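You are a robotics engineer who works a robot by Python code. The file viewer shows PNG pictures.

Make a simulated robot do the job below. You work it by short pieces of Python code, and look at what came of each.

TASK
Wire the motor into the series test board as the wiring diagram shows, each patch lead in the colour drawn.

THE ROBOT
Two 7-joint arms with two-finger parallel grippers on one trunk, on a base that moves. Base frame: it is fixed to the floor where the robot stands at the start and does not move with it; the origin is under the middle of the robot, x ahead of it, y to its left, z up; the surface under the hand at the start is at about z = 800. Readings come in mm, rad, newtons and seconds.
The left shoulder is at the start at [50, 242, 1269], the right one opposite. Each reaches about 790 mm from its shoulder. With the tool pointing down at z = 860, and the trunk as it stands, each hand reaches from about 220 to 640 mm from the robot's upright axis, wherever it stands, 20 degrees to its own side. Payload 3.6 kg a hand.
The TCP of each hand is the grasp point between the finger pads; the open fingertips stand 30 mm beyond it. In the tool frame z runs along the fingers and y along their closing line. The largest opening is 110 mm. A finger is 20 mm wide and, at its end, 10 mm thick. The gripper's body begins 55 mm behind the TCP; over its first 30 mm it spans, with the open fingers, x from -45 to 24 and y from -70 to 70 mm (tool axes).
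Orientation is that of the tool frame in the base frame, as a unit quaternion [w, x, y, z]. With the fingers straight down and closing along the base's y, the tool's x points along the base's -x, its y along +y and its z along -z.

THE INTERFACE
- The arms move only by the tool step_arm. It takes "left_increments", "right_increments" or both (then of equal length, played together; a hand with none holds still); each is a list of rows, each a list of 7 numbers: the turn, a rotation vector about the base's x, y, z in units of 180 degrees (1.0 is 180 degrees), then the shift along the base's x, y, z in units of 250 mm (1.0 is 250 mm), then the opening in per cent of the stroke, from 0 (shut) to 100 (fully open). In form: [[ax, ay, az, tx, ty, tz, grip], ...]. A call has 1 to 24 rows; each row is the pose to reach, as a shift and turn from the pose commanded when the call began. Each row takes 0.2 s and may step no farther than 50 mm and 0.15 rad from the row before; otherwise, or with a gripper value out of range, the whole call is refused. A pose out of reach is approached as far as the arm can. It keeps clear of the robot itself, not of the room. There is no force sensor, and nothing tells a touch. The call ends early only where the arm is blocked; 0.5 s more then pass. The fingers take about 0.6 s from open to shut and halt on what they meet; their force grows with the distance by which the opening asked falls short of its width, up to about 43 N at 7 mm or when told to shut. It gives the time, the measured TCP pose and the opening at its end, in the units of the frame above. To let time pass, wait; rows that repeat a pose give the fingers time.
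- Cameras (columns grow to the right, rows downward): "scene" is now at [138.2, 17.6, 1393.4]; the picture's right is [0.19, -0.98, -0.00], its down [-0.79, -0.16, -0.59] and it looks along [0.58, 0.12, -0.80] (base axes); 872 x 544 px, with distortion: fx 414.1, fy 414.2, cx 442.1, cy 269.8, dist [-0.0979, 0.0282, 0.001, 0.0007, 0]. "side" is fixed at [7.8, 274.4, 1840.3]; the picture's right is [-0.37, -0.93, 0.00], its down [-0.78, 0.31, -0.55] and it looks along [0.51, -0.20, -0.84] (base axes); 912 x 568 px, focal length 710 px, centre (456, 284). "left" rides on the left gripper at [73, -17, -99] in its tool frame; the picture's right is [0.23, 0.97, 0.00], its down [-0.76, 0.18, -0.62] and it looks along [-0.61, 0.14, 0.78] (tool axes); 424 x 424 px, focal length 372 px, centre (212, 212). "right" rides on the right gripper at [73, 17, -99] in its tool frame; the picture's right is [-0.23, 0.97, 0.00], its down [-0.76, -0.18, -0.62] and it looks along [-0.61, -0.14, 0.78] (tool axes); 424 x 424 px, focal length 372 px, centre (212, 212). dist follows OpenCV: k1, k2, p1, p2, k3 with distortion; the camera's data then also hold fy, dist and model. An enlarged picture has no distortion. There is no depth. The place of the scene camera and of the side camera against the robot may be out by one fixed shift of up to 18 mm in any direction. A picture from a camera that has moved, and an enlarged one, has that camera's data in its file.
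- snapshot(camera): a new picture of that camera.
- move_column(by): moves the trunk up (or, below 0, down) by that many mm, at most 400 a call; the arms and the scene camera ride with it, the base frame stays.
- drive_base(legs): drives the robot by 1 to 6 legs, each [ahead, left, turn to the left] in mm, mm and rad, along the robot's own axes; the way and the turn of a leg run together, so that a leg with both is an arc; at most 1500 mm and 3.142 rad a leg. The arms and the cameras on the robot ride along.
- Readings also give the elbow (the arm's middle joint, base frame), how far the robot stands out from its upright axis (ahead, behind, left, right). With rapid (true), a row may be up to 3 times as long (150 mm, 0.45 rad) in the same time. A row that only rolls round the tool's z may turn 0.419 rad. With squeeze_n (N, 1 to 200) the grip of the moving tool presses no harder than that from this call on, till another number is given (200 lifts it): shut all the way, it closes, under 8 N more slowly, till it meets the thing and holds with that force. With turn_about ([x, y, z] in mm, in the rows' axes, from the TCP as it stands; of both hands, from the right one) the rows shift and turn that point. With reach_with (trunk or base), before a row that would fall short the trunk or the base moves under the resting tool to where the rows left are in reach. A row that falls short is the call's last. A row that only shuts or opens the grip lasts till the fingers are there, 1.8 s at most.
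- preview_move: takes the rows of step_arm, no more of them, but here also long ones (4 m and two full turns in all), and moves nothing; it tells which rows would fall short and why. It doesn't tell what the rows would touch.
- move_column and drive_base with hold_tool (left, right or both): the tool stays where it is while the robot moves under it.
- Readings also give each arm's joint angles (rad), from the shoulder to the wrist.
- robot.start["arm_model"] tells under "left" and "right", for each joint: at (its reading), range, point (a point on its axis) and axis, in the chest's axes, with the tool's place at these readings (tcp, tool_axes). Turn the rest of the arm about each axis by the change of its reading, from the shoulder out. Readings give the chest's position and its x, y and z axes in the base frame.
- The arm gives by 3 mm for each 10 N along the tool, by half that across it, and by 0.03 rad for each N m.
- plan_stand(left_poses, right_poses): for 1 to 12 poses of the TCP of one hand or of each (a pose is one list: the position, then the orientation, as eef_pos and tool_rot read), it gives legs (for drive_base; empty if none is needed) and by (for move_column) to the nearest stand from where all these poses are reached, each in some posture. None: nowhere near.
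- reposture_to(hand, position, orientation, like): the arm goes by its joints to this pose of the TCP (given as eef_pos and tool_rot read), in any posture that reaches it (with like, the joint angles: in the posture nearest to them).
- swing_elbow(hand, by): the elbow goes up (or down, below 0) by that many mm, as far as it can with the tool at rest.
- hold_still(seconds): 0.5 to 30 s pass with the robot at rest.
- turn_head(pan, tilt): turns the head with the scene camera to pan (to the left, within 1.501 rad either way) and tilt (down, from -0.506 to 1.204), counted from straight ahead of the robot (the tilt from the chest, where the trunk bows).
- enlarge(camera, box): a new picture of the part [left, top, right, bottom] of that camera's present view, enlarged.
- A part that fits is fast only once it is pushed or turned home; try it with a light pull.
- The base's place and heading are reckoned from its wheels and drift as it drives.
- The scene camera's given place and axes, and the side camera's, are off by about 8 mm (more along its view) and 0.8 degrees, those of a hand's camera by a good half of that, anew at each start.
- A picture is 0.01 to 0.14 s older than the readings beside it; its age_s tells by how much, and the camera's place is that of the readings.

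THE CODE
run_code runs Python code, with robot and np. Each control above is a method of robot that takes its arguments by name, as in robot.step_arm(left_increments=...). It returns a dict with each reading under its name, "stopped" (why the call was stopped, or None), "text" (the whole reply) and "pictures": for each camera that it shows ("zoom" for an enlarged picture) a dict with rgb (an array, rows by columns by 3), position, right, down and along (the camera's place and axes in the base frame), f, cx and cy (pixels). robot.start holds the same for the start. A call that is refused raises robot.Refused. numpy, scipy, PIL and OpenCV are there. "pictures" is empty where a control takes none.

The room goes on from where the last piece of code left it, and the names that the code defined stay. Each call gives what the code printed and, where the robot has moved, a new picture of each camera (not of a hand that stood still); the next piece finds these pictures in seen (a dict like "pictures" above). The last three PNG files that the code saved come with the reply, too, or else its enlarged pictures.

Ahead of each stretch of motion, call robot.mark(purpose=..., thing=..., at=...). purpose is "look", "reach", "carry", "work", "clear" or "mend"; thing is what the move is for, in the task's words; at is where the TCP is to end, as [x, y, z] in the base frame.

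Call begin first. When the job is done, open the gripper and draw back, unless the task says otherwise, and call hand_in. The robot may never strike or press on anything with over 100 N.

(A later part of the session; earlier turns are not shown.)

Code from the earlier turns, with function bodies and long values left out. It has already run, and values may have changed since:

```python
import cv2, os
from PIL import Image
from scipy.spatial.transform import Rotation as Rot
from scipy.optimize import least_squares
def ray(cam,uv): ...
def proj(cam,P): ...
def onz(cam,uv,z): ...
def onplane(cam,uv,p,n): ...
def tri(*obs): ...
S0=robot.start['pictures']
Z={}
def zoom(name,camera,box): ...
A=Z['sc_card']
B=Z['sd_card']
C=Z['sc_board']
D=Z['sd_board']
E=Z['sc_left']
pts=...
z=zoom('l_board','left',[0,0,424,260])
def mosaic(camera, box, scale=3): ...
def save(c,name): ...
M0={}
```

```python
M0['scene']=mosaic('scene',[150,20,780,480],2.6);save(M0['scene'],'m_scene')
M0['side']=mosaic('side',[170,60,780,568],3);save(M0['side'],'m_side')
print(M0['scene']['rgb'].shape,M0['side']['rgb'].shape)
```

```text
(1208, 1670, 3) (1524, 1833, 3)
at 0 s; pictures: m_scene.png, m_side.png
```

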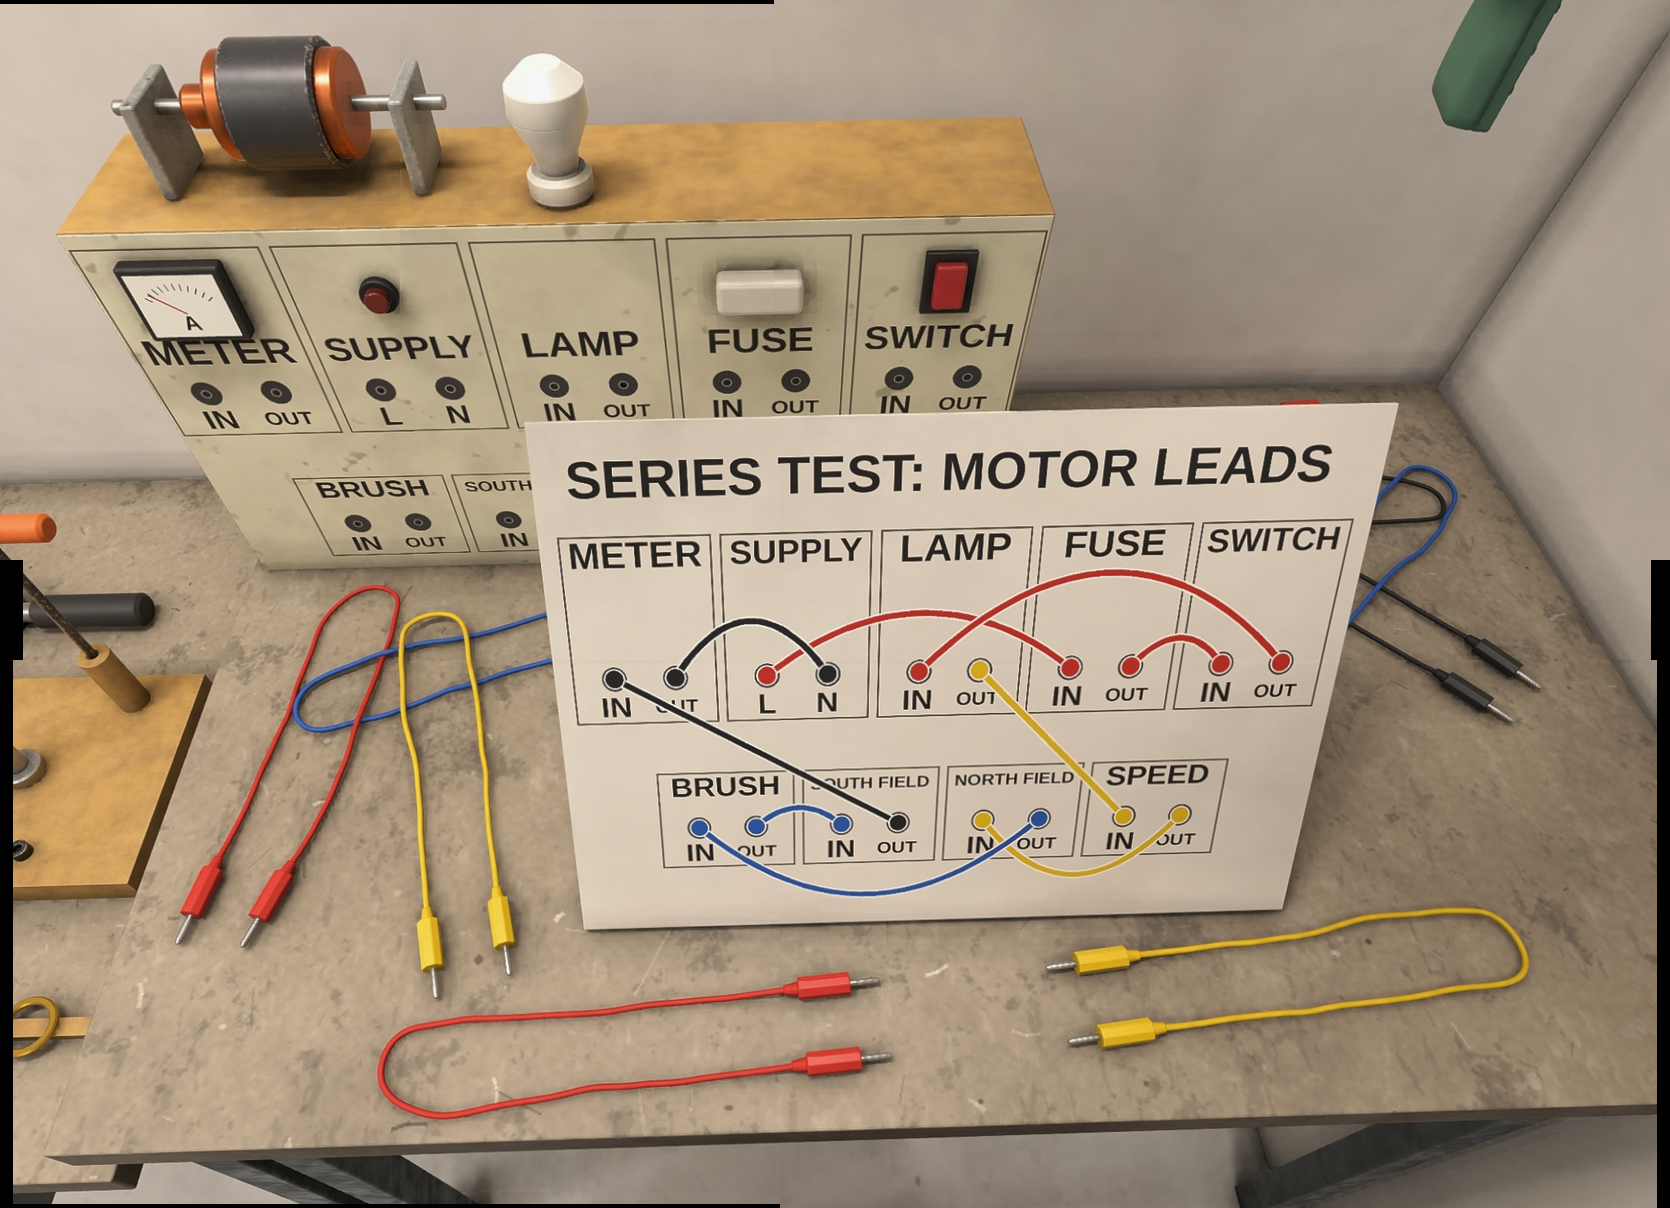

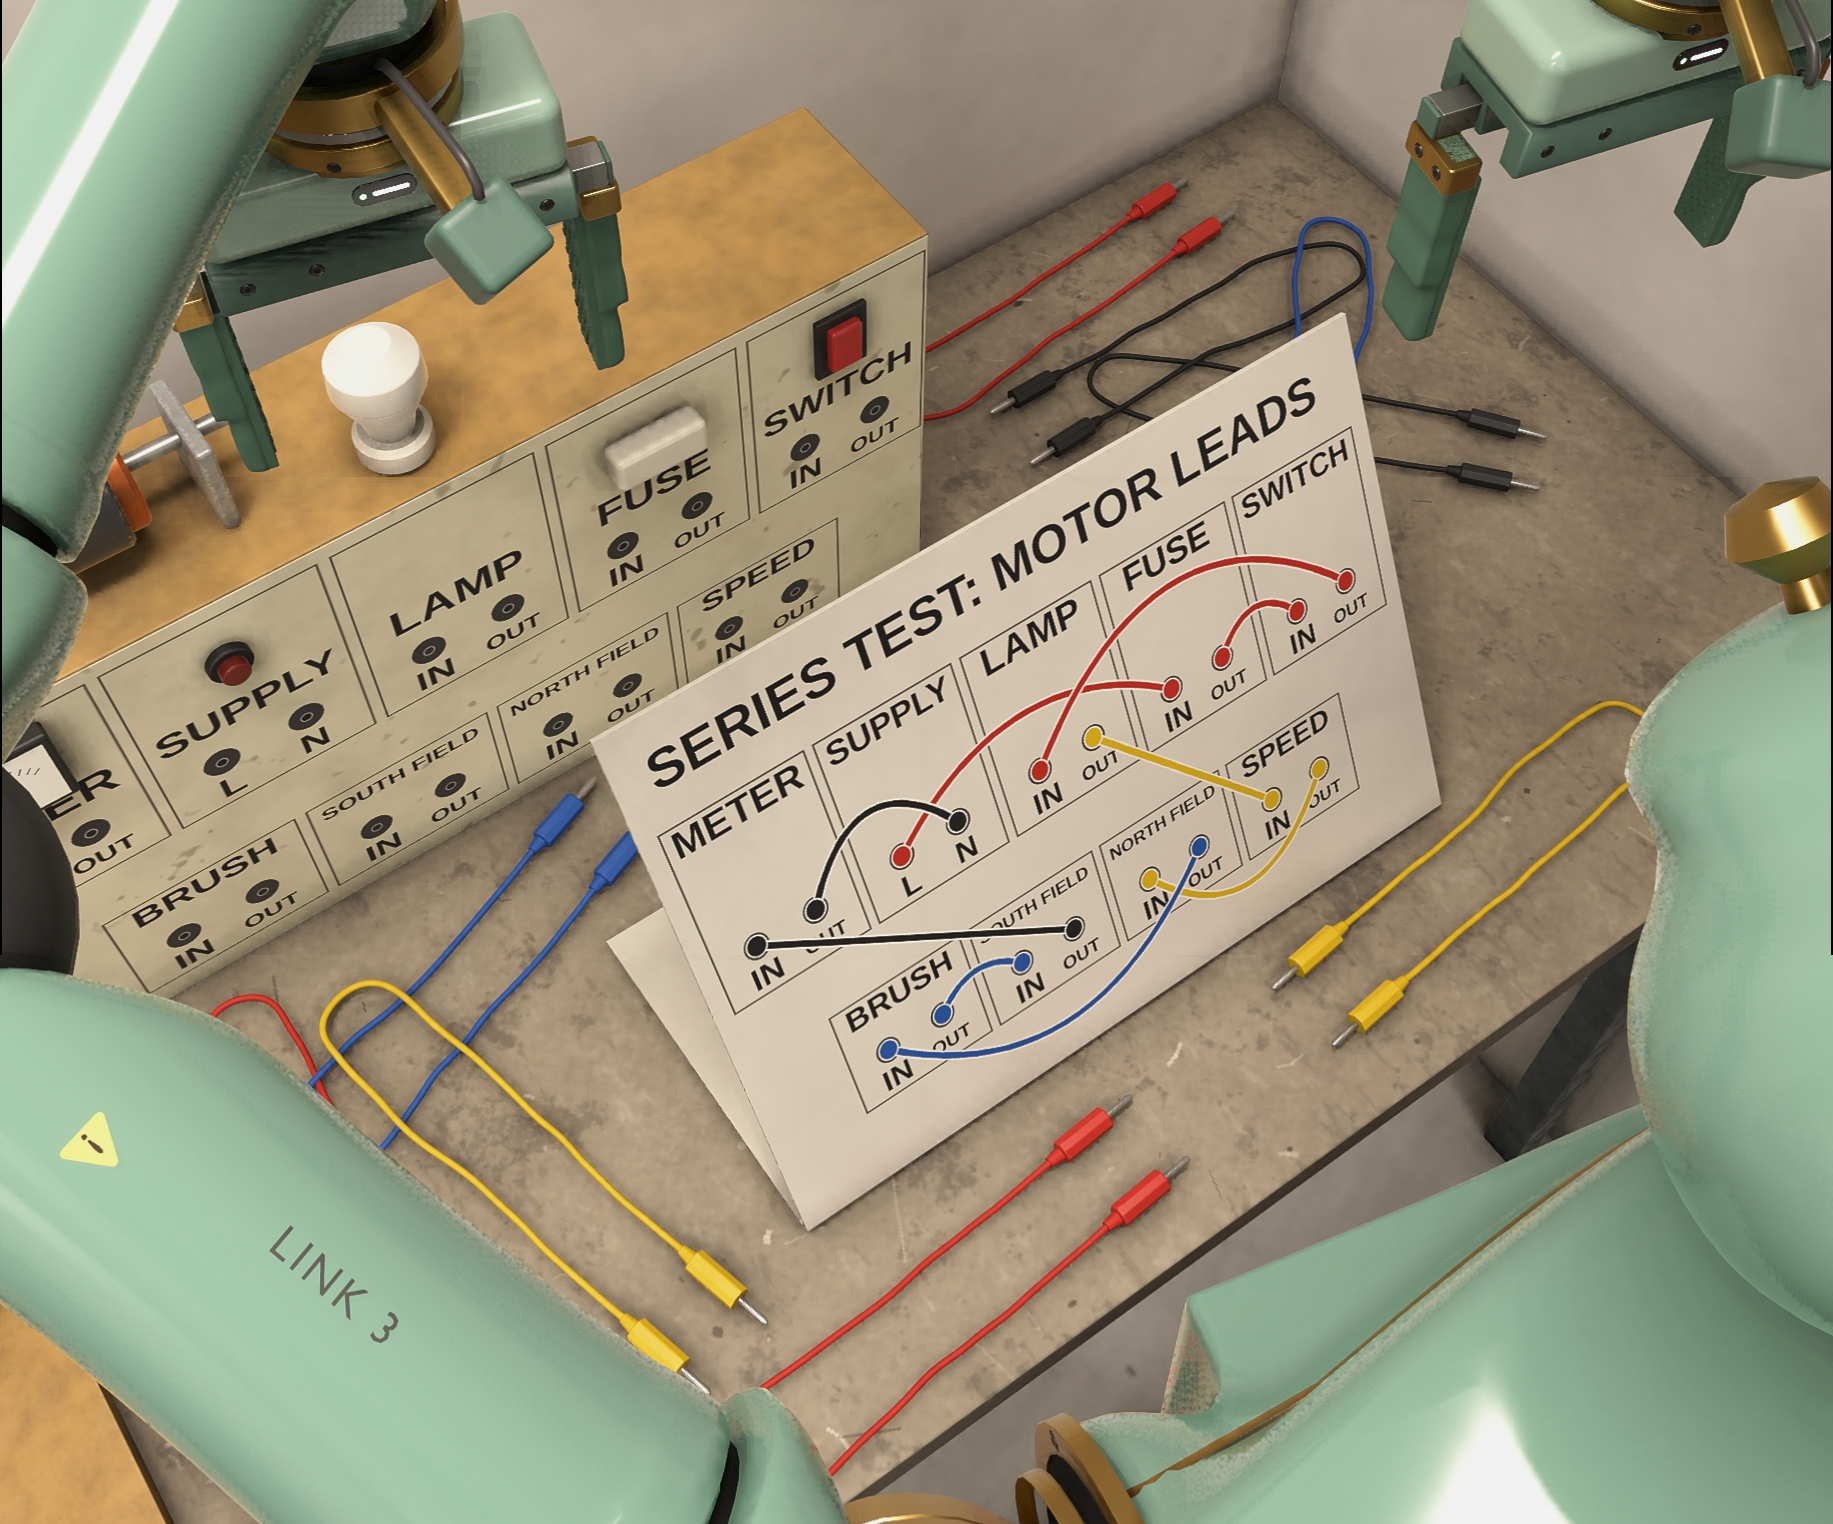

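```python
SOCK=['meter_in','meter_out','sup_L','sup_N','lamp_in','lamp_out','fuse_in','fuse_out','sw_in','sw_out','brush_in','brush_out','south_in','south_out','north_in','north_out','speed_in','speed_out']
O={
'meter_in':dict(scene=(206,394),left=(1363,376)),
'meter_out':dict(scene=(276,392),side=(91,833),left=(1239,378)),
'sup_L':dict(scene=(380,390),side=(221,762),left=(1052,379)),
'sup_N':dict(scene=(450,388),side=(306,717),left=(927,380)),
'lamp_in':dict(scene=(554,386),side=(428,650),left=(741,382)),
'lamp_out':dict(scene=(623,384),side=(507,608),left=(617,384)),
'fuse_in':dict(scene=(727,382),side=(622,546),left=(431,386)),
'fuse_out':dict(scene=(795,381),side=(696,505),left=(307,387)),
'sw_in':dict(scene=(898,378),side=(805,447)),
'sw_out':dict(scene=(967,377),side=(874,409),right=(1270,662)),
'brush_in':dict(scene=(357,523),side=(184,936),left=(1128,262)),
'brush_out':dict(scene=(418,521),side=(262,891),left=(1024,263)),
'south_in':dict(scene=(508,520),side=(376,827),left=(869,264)),
'south_out':dict(side=(450,785),left=(766,265)),
'north_in':dict(side=(558,725),left=(611,267)),
'north_out':dict(side=(627,685),left=(508,268)),
'speed_in':dict(side=(729,628),left=(354,270)),
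'speed_out':dict(side=(794,590),left=(251,271)),
'bTR':dict(scene=(1054,214),side=(927,236),right=(1280,880)),
'bTRb':dict(scene=(1021,118),side=(804,107)),
'bBL':dict(scene=(262,570),left=(1300,225)),
'cTL':dict(scene=(526,423),side=(592,741)),
'cTR':dict(scene=(1397,404),side=(1343,314),right=(720,694)),
'cBL':dict(scene=(584,929),side=(808,1229)),
'cBR':dict(scene=(1282,908),side=(1441,804),right=(561,57)),
'd1':dict(scene=(1281,661),side=(1346,580),right=(715,325)),
'd2':dict(scene=(1221,663),side=(1297,610),right=(799,284)),
'd3':dict(scene=(1130,665),side=(1222,657),right=(931,219)),
'd4':dict(scene=(1070,667),side=(1171,688),right=(1023,175)),
'd5':dict(scene=(979,670),side=(1094,737),right=(1169,103)),
'd6':dict(scene=(919,671),side=(1040,770),right=(1272,53)),
'd7':dict(scene=(1180,814),side=(1319,768),right=(758,86)),
'd8':dict(scene=(1123,816),side=(1272,799),right=(837,43)),
'd9':dict(scene=(614,679),side=(757,946)),
'd10':dict(scene=(699,828),side=(888,1050)),
'tKA1':dict(scene=(1539,686),side=(1545,437),right=(334,566)),
'tKA2':dict(scene=(1512,720),side=(1539,488),right=(351,501)),
'tKB1':dict(side=(992,411),right=(955,677)),
'tRC1':dict(side=(1187,180),right=(665,901)),
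'tRC2':dict(side=(1236,214),right=(627,862)),
'tBL1':dict(side=(595,780),left=(597,198)),
'corner':dict(scene=(1438,385),side=(1279,100),right=(550,974)),
'tRF1':dict(scene=(878,981),side=(1131,1097)),
'tRF2':dict(scene=(891,1056),side=(1188,1159)),
'tYF1':dict(scene=(1047,968),side=(1273,989)),
'tYF2':dict(scene=(1069,1042),side=(1334,1047)),
'tYL1':dict(scene=(508,974),side=(766,1323)),
'tYL2':dict(scene=(436,996),side=(708,1392)),
}
def corr(c,e):
    R=np.stack([c['right'],c['down'],c['along']],1)
    U,_,Vt=np.linalg.svd(R);R=U@Vt
    R2=R@Rot.from_rotvec(e[3:]).as_matrix()
    d=dict(c);d.update(position=np.array(c['position'])+R@e[:3],right=R2[:,0],down=R2[:,1],along=R2[:,2]);return d
CN=['scene','side','left','right'];names=list(O)
x0=np.concatenate([np.zeros(24)]+[tri(*[(M0[c],uv) for c,uv in O[n].items()])[0] for n in names])
def res(x):
    cams={c:corr(M0[c],x[6*i:6*i+6]) for i,c in enumerate(CN)};P=dict(zip(names,x[24:].reshape(-1,3)));r=[]
    for n in names:
        for c,uv in O[n].items(): r+=list((proj(cams[c],P[n])-uv)/(0.7 if n in SOCK or n[0]=='d' else 1.5))
    for i,c in enumerate(CN):
        s=(10,0.009) if i<2 else (3,0.005)
        r+=list(x[6*i:6*i+3]/s[0])+list(x[6*i+3:6*i+6]/s[1])
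    for grp in (SOCK[:10],SOCK[10:],[n for n in names if n[0]=='t']):
        z=np.array([P[n][2] for n in grp]);r+=list((z-z.mean())/(0.3 if grp[0][0]!='t' else 1))
    return np.array(r)
s=least_squares(res,x0,loss='soft_l1',x_scale='jac');print(s.cost)
ERR={c:s.x[6*i:6*i+6] for i,c in enumerate(CN)};print(ERR)
P0=dict(zip(names,s.x[24:].reshape(-1,3)))
S=np.array([P0[n] for n in SOCK]);u=np.linalg.svd(S[:,:2]-S[:,:2].mean(0))[2][0];u*=np.sign(u[1]);th=np.arctan2(-u[0],u[1]);print(np.degrees(th))
RB=Rot.from_euler('z',th).as_matrix()
for n in names: print(n,P0[n].round(1),(RB.T@P0[n]).round(1))
```

```text
18.709456508230645
{'scene': array([-5.929,  7.306,  4.73 , -0.009, -0.005, -0.004]), 'side': array([ 1.905, 13.579,  8.166, -0.002, -0.007, -0.   ]), 'left': array([ 0.023,  2.858, -1.607, -0.005, -0.006,  0.004]), 'right': array([-0.57 , -0.541,  0.749,  0.008,  0.001, -0.002])}
13.412576704634592
meter_in [561.1 477.4 969.1] [656.5 334.2 969.1]
meter_out [571.4 435.1 969.1] [656.7 290.7 969.1]
sup_L [586.5 371.3 969.1] [656.6 225.1 969.1]
sup_N [596.5 328.4 969.1] [656.5 181.1 969.1]
lamp_in [611.9 264.5 969.1] [656.6 115.4 969.1]
lamp_out [622.2 222.  969.1] [656.8  71.6 969.1]
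fuse_in [637.6 157.8 969. ] [656.8   5.6 969. ]
fuse_out [647.7 115.1 969. ] [656.8 -38.3 969. ]
sw_in [662.7  50.8 969.1] [ 656.4 -104.3  969.1]
sw_out [673.    8.1 969.1] [ 656.5 -148.2  969.1]
brush_in [573.7 424.1 850. ] [656.4 279.4 850. ]
brush_out [584.  381.4 850. ] [656.6 235.5 850. ]
south_in [598.9 317.5 850. ] [656.2 169.9 850. ]
south_out [609.1 274.8 850. ] [656.3 126.1 850. ]
north_in [624.4 210.8 850. ] [656.2  60.2 850. ]
north_out [634.7 168.1 850. ] [656.3  16.3 850. ]
speed_in [650.  104.1 850. ] [656.4 -49.5 850. ]
speed_out [660.3  61.4 850. ] [656.5 -93.4 850. ]
bTR [ 680.4  -22.5 1078.2] [ 656.6 -179.7 1078.2]
bTRb [ 785.     1.8 1078.7] [ 764.  -180.3 1078.7]
bBL [554.1 511.5 800.1] [657.7 369.  800.1]
cTL [ 475.   213.8 1063.5] [ 511.6   97.8 1063.5]
cTR [ 571. -193. 1064.] [ 510.6 -320.2 1064. ]
cBL [329.  179.2 806.8] [361.6  98.  806.8]
cBR [ 425.2 -228.2  805.6] [ 360.7 -320.6  805.6]
d1 [ 496.5 -178.1  949.1] [ 441.6 -288.4  949.1]
d2 [ 489.1 -146.7  948.9] [ 441.8 -256.1  948.9]
d3 [478.  -99.3 948.5] [ 441.9 -207.5  948.5]
d4 [471.  -68.1 948. ] [ 442.4 -175.5  948. ]
d5 [459.6 -21.  948. ] [ 442.2 -127.1  948. ]
d6 [452.3  10.5 948.2] [442.3 -94.7 948.2]
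d7 [ 441.7 -149.8  866.6] [ 395.  -248.2  866.6]
d8 [ 434.4 -118.4  865.9] [ 395.1 -216.   865.9]
d9 [415.  167.7 948.1] [442.6  66.9 948.1]
d10 [378.8 117.7 865.2] [395.7  26.6 865.2]
tKA1 [ 628.3 -417.8  806. ] [ 514.2 -552.2  806. ]
tKA2 [ 595.  -393.6  805.9] [ 487.5 -520.8  805.9]
tKB1 [ 772.6 -109.7  806.1] [ 726.  -285.9  806.1]
tRC1 [ 908.6 -312.7  805.8] [ 811.3 -514.9  805.8]
tRC2 [ 868.6 -327.6  806. ] [ 768.9 -520.2  806. ]
tBL1 [611.2 199.  805.7] [640.7  51.8 805.7]
corner [ 958.3 -407.4  804.2] [ 837.6 -618.6  804.2]
tRF1 [333.1   3.4 806. ] [324.8 -74.  806. ]
tRF2 [293.3  -9.2 805.9] [283.2 -77.  805.9]
tYF1 [360.  -91.3 805.9] [ 329.  -172.3  805.9]
tYF2 [ 320.  -105.2  805.9] [ 286.9 -176.6  805.9]
tYL1 [294.1 214.  806. ] [335.7 139.9 806. ]
tYL2 [273.9 250.2 805.9] [324.4 179.8 805.9]
at 0 s; pictures: none, as the robot has not moved
```

```python
M0['scene_full']=mosaic('scene',[0,0,872,544],2.6)
CM={c:corr(M0[c],ERR[c.split('_')[0]]) for c in M0}
def toB(p): return np.array(p,float)@RB
def frB(p): return np.array(p,float)@RB.T
def topview(cam,xr=(180,860),yr=(-660,460),z=804,s=1.5,grid=100,RBm=None,tB=np.zeros(3)):
    RBm=RB if RBm is None else RBm
    xs=np.arange(xr[1],xr[0],-1/s);ys=np.arange(yr[1],yr[0],-1/s)
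    X,Y=np.meshgrid(xs,ys,indexing='ij');P=np.stack([X,Y,np.full_like(X,z)],-1)@RBm.T+tB
    uv=proj(cam,P).astype(np.float32)-0.5
    uv[((P-cam['position'])@cam['along'])<=0]=-1
    im=cv2.remap(cam['rgb'],uv[...,0],uv[...,1],cv2.INTER_LINEAR)
    if grid:
        for x in range(int(np.ceil(xr[0]/grid))*grid,int(xr[1])+1,grid):
            r=int((xr[1]-x)*s);cv2.line(im,(0,r),(im.shape[1],r),(0,255,255),1);cv2.putText(im,str(x),(2,r-3),0,0.5,(255,255,0),1)
        for y in range(int(np.ceil(yr[0]/grid))*grid,int(yr[1])+1,grid):
            c=int((yr[1]-y)*s);cv2.line(im,(c,0),(c,im.shape[0]),(0,255,255),1);cv2.putText(im,str(y),(c+2,14),0,0.5,(255,255,0),1)
    return im
save(topview(CM['scene_full'],xr=(100,900),yr=(-680,1100),s=1.0),'top_scene');save(topview(CM['side']),'top_side')
a=topview(CM['right']);b=topview(CM['left']);a[:,:900]=b[:,:900];save(a,'top_hands')
print(toB(onz(CM['side'],(607,942),803)))
```

```text
[552.585  97.589 803.   ]
at 0 s; pictures: top_scene.png, top_side.png, top_hands.png
```

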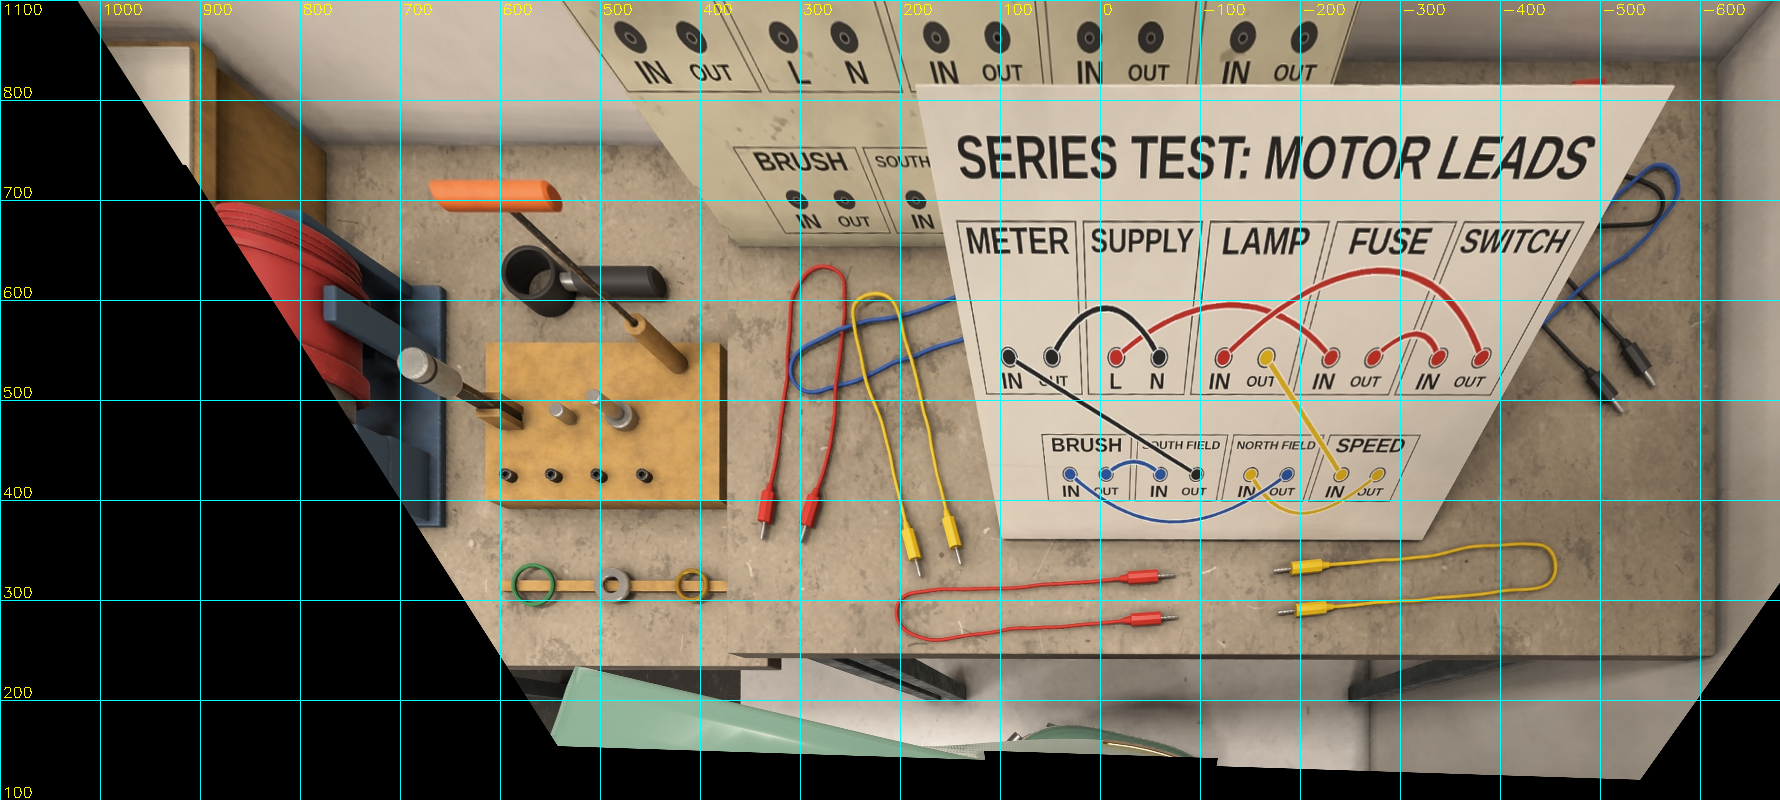

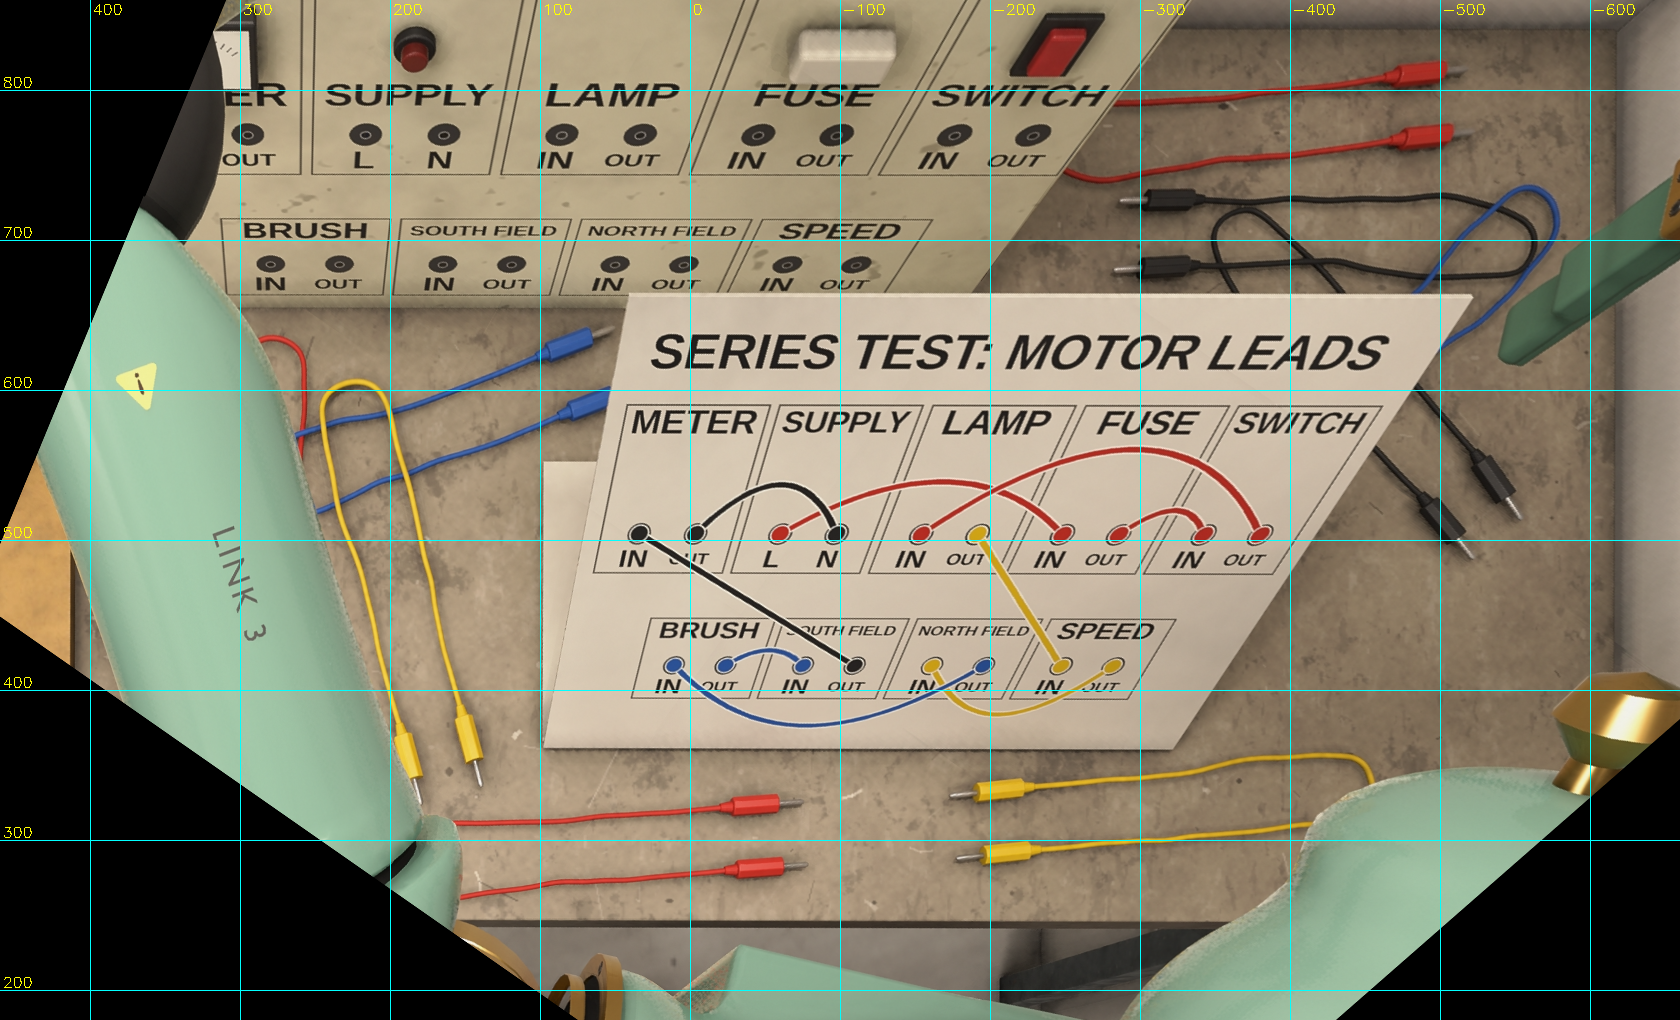

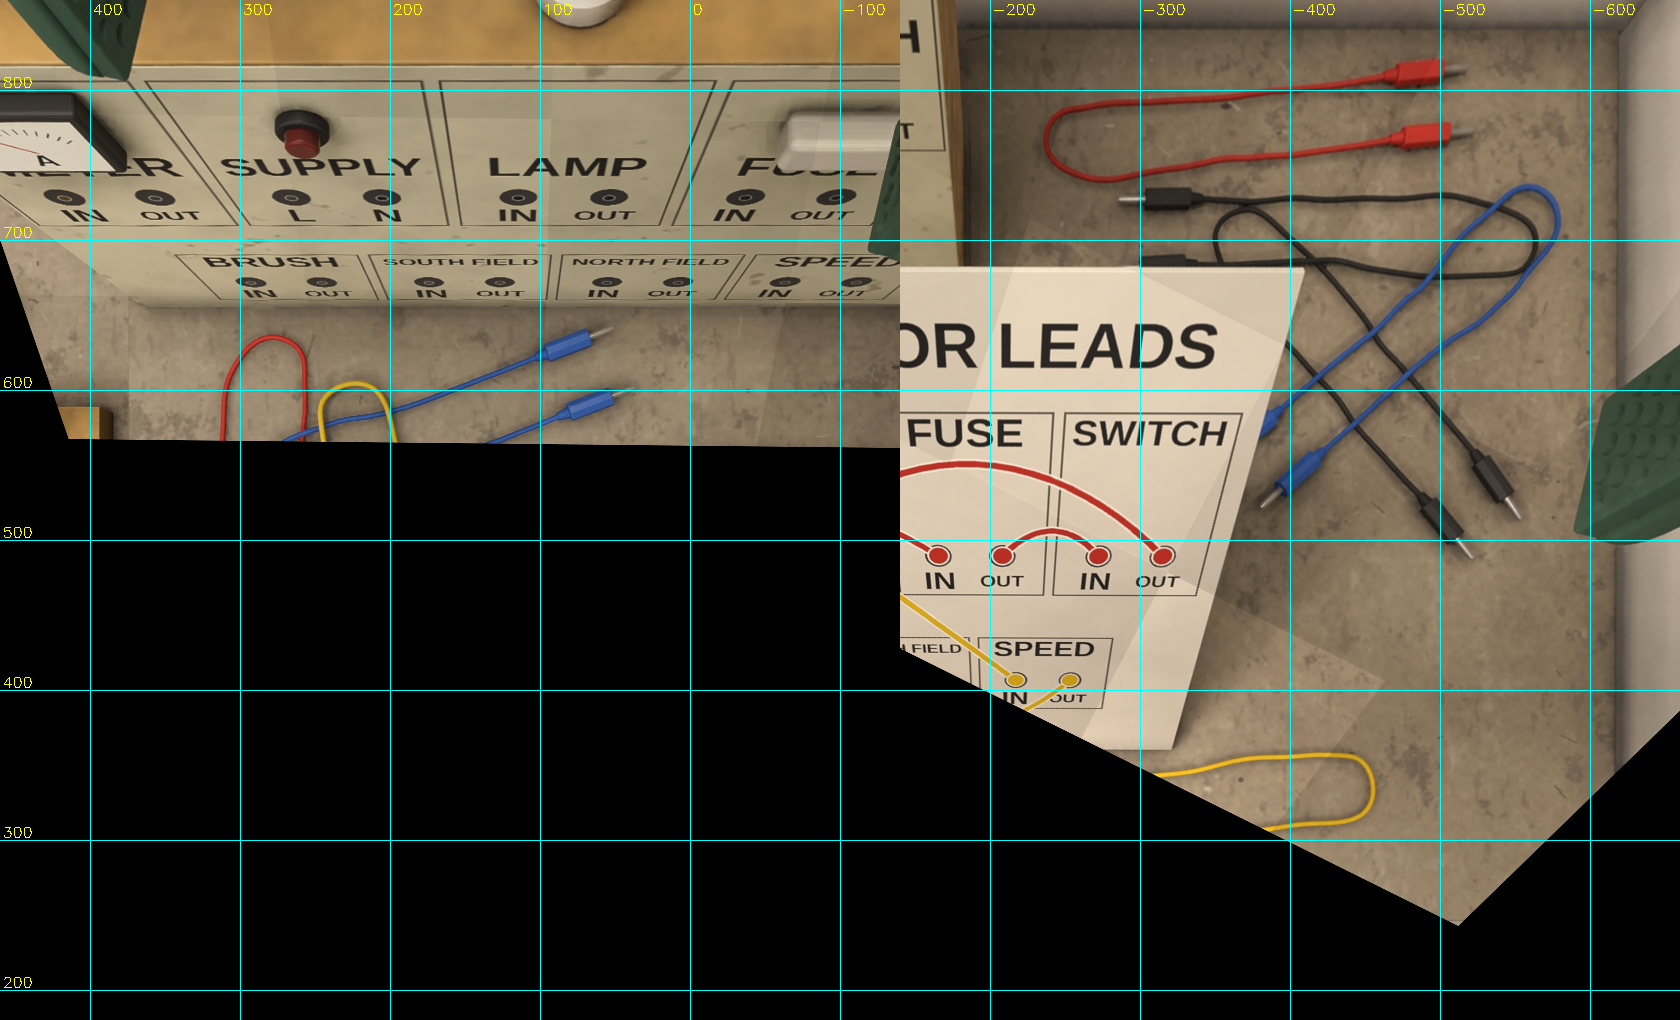

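```python
robot.mark(purpose='look',thing='free room for the wiring diagram',at=[497,238,1303])
r=robot.turn_head(pan=1.25,tilt=0.7)
print(r['text'])
```

```text
t: 1.7
left_eef_pos: [497.6, 237.9, 1302.8]
left_tool_rot: [0.001, 0.0, 1.0, 0.0]
left_width: 109.9
left_joint angles: [2.229, 0.639, -1.751, 1.372, 2.834, -2.304, 1.59]
left_elbow: [278.5, 406.4, 1411.5]
right_eef_pos: [408.1, -150.2, 1298.1]
right_tool_rot: [-0.001, 0.0, 1.0, 0.0]
right_width: 110.1
right_joint angles: [2.267, 0.614, -1.651, 1.745, -1.791, 2.18, -2.745]
right_elbow: [273.6, -400.5, 1424.3]
trunk travel left (down, up): [-383.0, 380.0]
robot x, y, heading: [2.4, 4.2, 0.003]
stands out: [551.0, 270.0, 476.0, 462.0]
chest position: [31.5, -0.2, 1269.5]
chest axes: [[0.9965, 0.0, -0.0836], [0.0, 1.0, 0.0], [0.0836, 0.0, 0.9965]]
head pan, tilt: [1.251, 0.7]
at 2 s; pictures: scene, side
```

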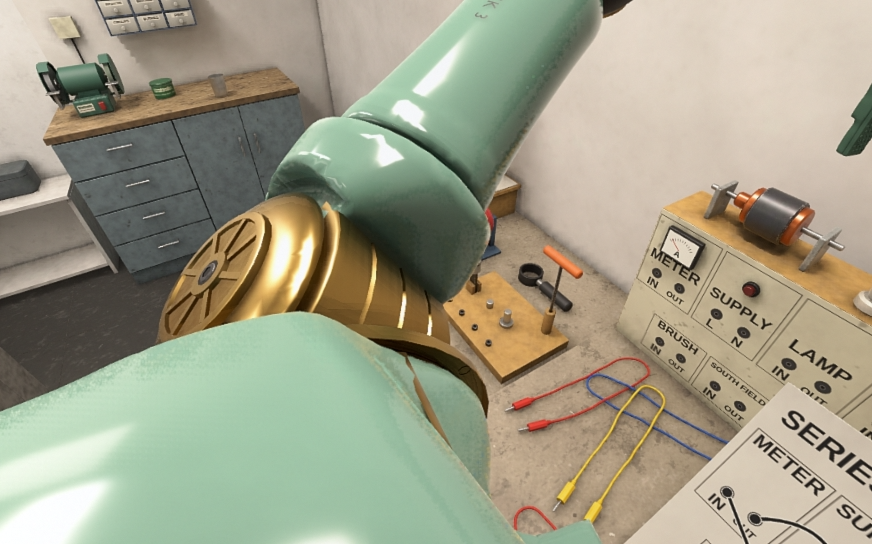

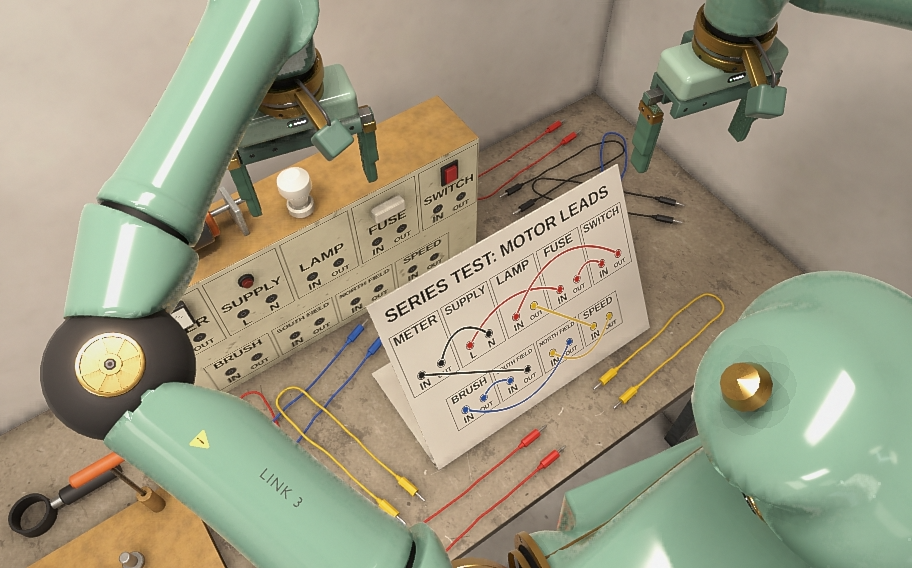

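```python
sc1=seen['scene'];sc1c=corr(sc1,ERR['scene'])
for uv in [(135,282),(215,255),(118,272)]: print(toB(onz(sc1c,uv,0)))
M1=mosaic('scene',[430,160,872,544],2.6)
h1=mosaic('side',[600,0,830,200],4);h2=mosaic('side',[190,0,420,240],4)
def quat2R(q): return Rot.from_quat([q[1],q[2],q[3],q[0]]).as_matrix()
def R2quat(R):
    q=Rot.from_matrix(R).as_quat();return [float(q[3]),float(q[0]),float(q[1]),float(q[2])]
def drawbox(im,cam,p,R,lo,hi,col=(255,0,0)):
    import itertools
    C=np.array(list(itertools.product(*zip(lo,hi))),float);uv=proj(cam,C@R.T+p)
    for i in range(8):
        for b in(1,2,4):
            if not i&b: cv2.line(im,tuple(np.round(uv[i]).astype(int)),tuple(np.round(uv[i|b]).astype(int)),col,1,cv2.LINE_AA)
for h,hand in((h1,'right'),(h2,'left')):
    c=corr(h,ERR['side']);im=h['rgb'].copy();p=np.array(r[hand+'_eef_pos']);R=quat2R(r[hand+'_tool_rot'])
    drawbox(im,c,p,R,(-10,55,-20),(10,65,30));drawbox(im,c,p,R,(-10,-65,-20),(10,-55,30))
    drawbox(im,c,p,R,(-45,-70,-85),(24,70,-55),(0,0,255))
    s=1 if hand=='right' else -1
    drawbox(im,c,p,R,(72,17*s-1,-100),(74,17*s+1,-98),(255,0,255))
    drawbox(im,c,p,R,(-1,-1,-190),(1,1,0),(255,255,0))
    save(im,'hand_'+hand)
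```

```text
[-493.125 2252.226    0.   ]
[ -72.331 2261.029    0.   ]
[-579.242 2400.097    0.   ]
at 2 s; pictures: hand_right.png, hand_left.png
```

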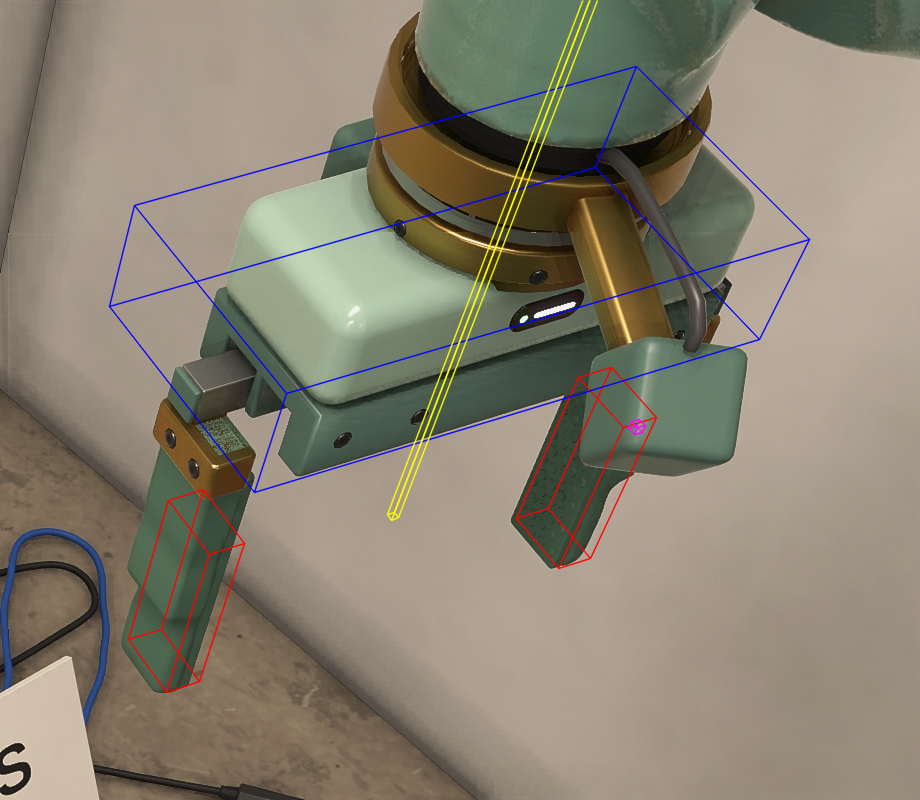

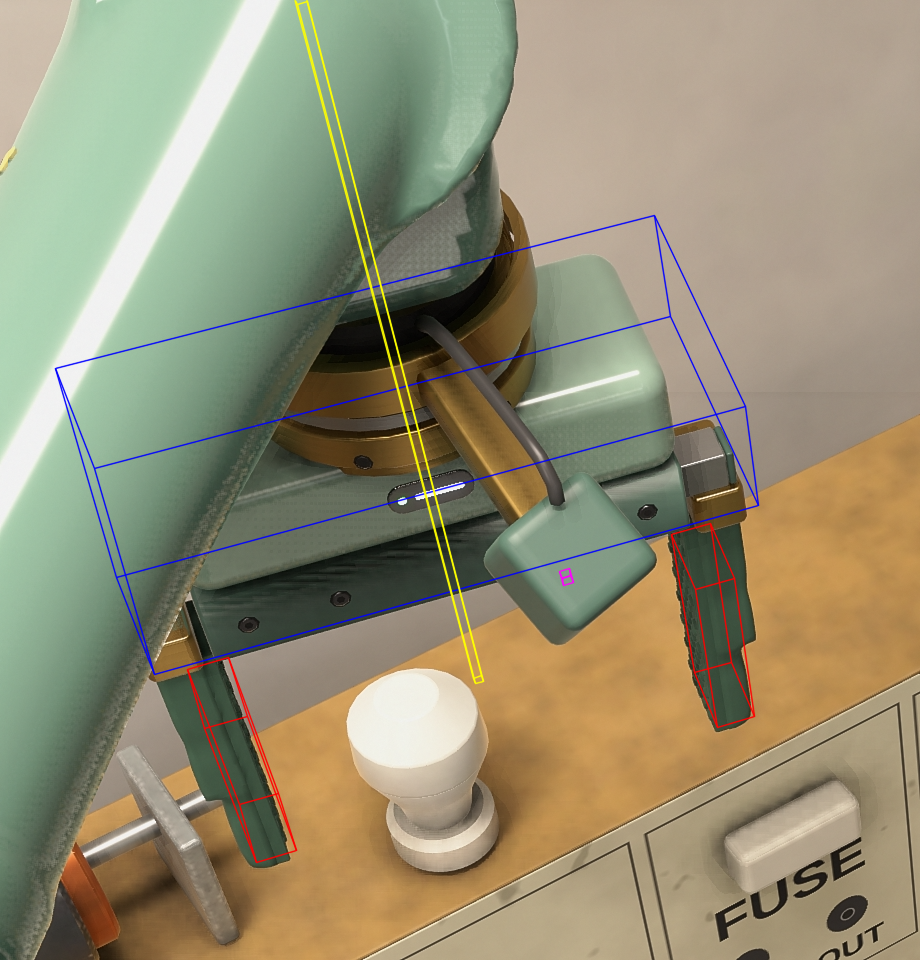

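```python
AM=robot.start['arm_model']
ST={'r':r}
def chestT(rd):
    T=np.eye(4);A=np.array(rd['chest axes']).T;U,_,Vt=np.linalg.svd(A);T[:3,:3]=U@Vt;T[:3,3]=rd['chest position'];return T
def rodr(a,t):
    K=np.array([[0,-a[2],a[1]],[a[2],0,-a[0]],[-a[1],a[0],0]]);return np.eye(3)+np.sin(t)*K+(1-np.cos(t))*K@K
AMn={h:dict(at=np.array(m['at']),ax=np.array(m['axis'])/np.linalg.norm(m['axis'],axis=1)[:,None],pt=np.array(m['point']),tcp=np.array(m['tcp']),R=np.array(m['tool_axes']).T,rg=np.array(m['range'])) for h,m in AM.items()}
for h in AMn:
    U,_,Vt=np.linalg.svd(AMn[h]['R']);AMn[h]['R']=U@Vt
def fk(h,q,C):
    m=AMn[h];R=C[:3,:3].copy();t=C[:3,3].copy();pts=[];axs=[]
    for i in range(7):
        pts.append(R@m['pt'][i]+t);axs.append(R@m['ax'][i])
        Ri=rodr(m['ax'][i],q[i]-m['at'][i]);t=t+R@(m['pt'][i]-Ri@m['pt'][i]);R=R@Ri
    return R@m['tcp']+t,R@m['R'],np.array(pts),np.array(axs)
def ik(h,p,R,q0,C,it=60,center=0.0):
    q=np.array(q0,float);rg=AMn[h]['rg'];mid=rg.mean(1);hw=(rg[:,1]-rg[:,0])/2
    for k in range(it):
        pp,RR,pts,axs=fk(h,q,C);e=np.r_[(p-pp)/300,Rot.from_matrix(R@RR.T).as_rotvec()]
        if np.linalg.norm(e)<2e-4 and (center==0 or k>12): break
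        J=np.vstack([np.cross(axs,pp-pts).T/300,axs.T]);u=(q-mid)/hw
        w=1/(1+30*np.clip(np.abs(u)-0.8,0,1)**2*25);Jw=J*w
        Ji=Jw.T@np.linalg.inv(J@Jw.T+1e-4*np.eye(6));dq=Ji@e
        if center and k<=12: dq+=(np.eye(7)-Ji@J)@(-center*u**5)
        dq*=min(1,0.4/max(np.abs(dq).max(),1e-9));q=np.clip(q+dq,rg[:,0]+0.02,rg[:,1]-0.02)
    pp,RR,pts,axs=fk(h,q,C)
    return q,np.linalg.norm(p-pp)+300*np.linalg.norm(Rot.from_matrix(R@RR.T).as_rotvec()),pts
for h in('left','right'):
    p,R,pts,_=fk(h,r[h+'_joint angles'],chestT(r));print(p,r[h+'_eef_pos'],pts[3],r[h+'_elbow'])
c=CM['scene']
for uv in [(585,0)]:pass
s0=corr(S0['scene'],ERR['scene'])
print('legs',toB(onz(s0,(327,501),0)),toB(onz(s0,(629,490),0)),toB(onz(CM['side'],(1520,1160),0)))
pv=robot.preview_move(left_increments=[[0,0,0,0,-1,-0.4,30]]);print(pv)
save(M1,'m_scene1');save(M0['scene_full']['rgb'][-420:,300:1900],'m_floor')
```

```text
[ 498.9    237.19  1303.199] [497.6, 237.9, 1302.8] [ 278.183  404.533 1409.257] [278.5, 406.4, 1411.5]
[ 409.163 -150.394 1299.015] [408.1, -150.2, 1298.1] [ 274.449 -397.891 1422.586] [273.6, -400.5, 1424.3]
legs [289.95  336.589   0.   ] [ 285.223 -585.744    0.   ] [ 286.56  -590.048    0.   ]
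{'stopped': None, 'text': 'every row is in reach', 'every row is in reach': '', 'pictures': {}}
at 2 s; pictures: scene, side, m_scene1.png, m_floor.png
```

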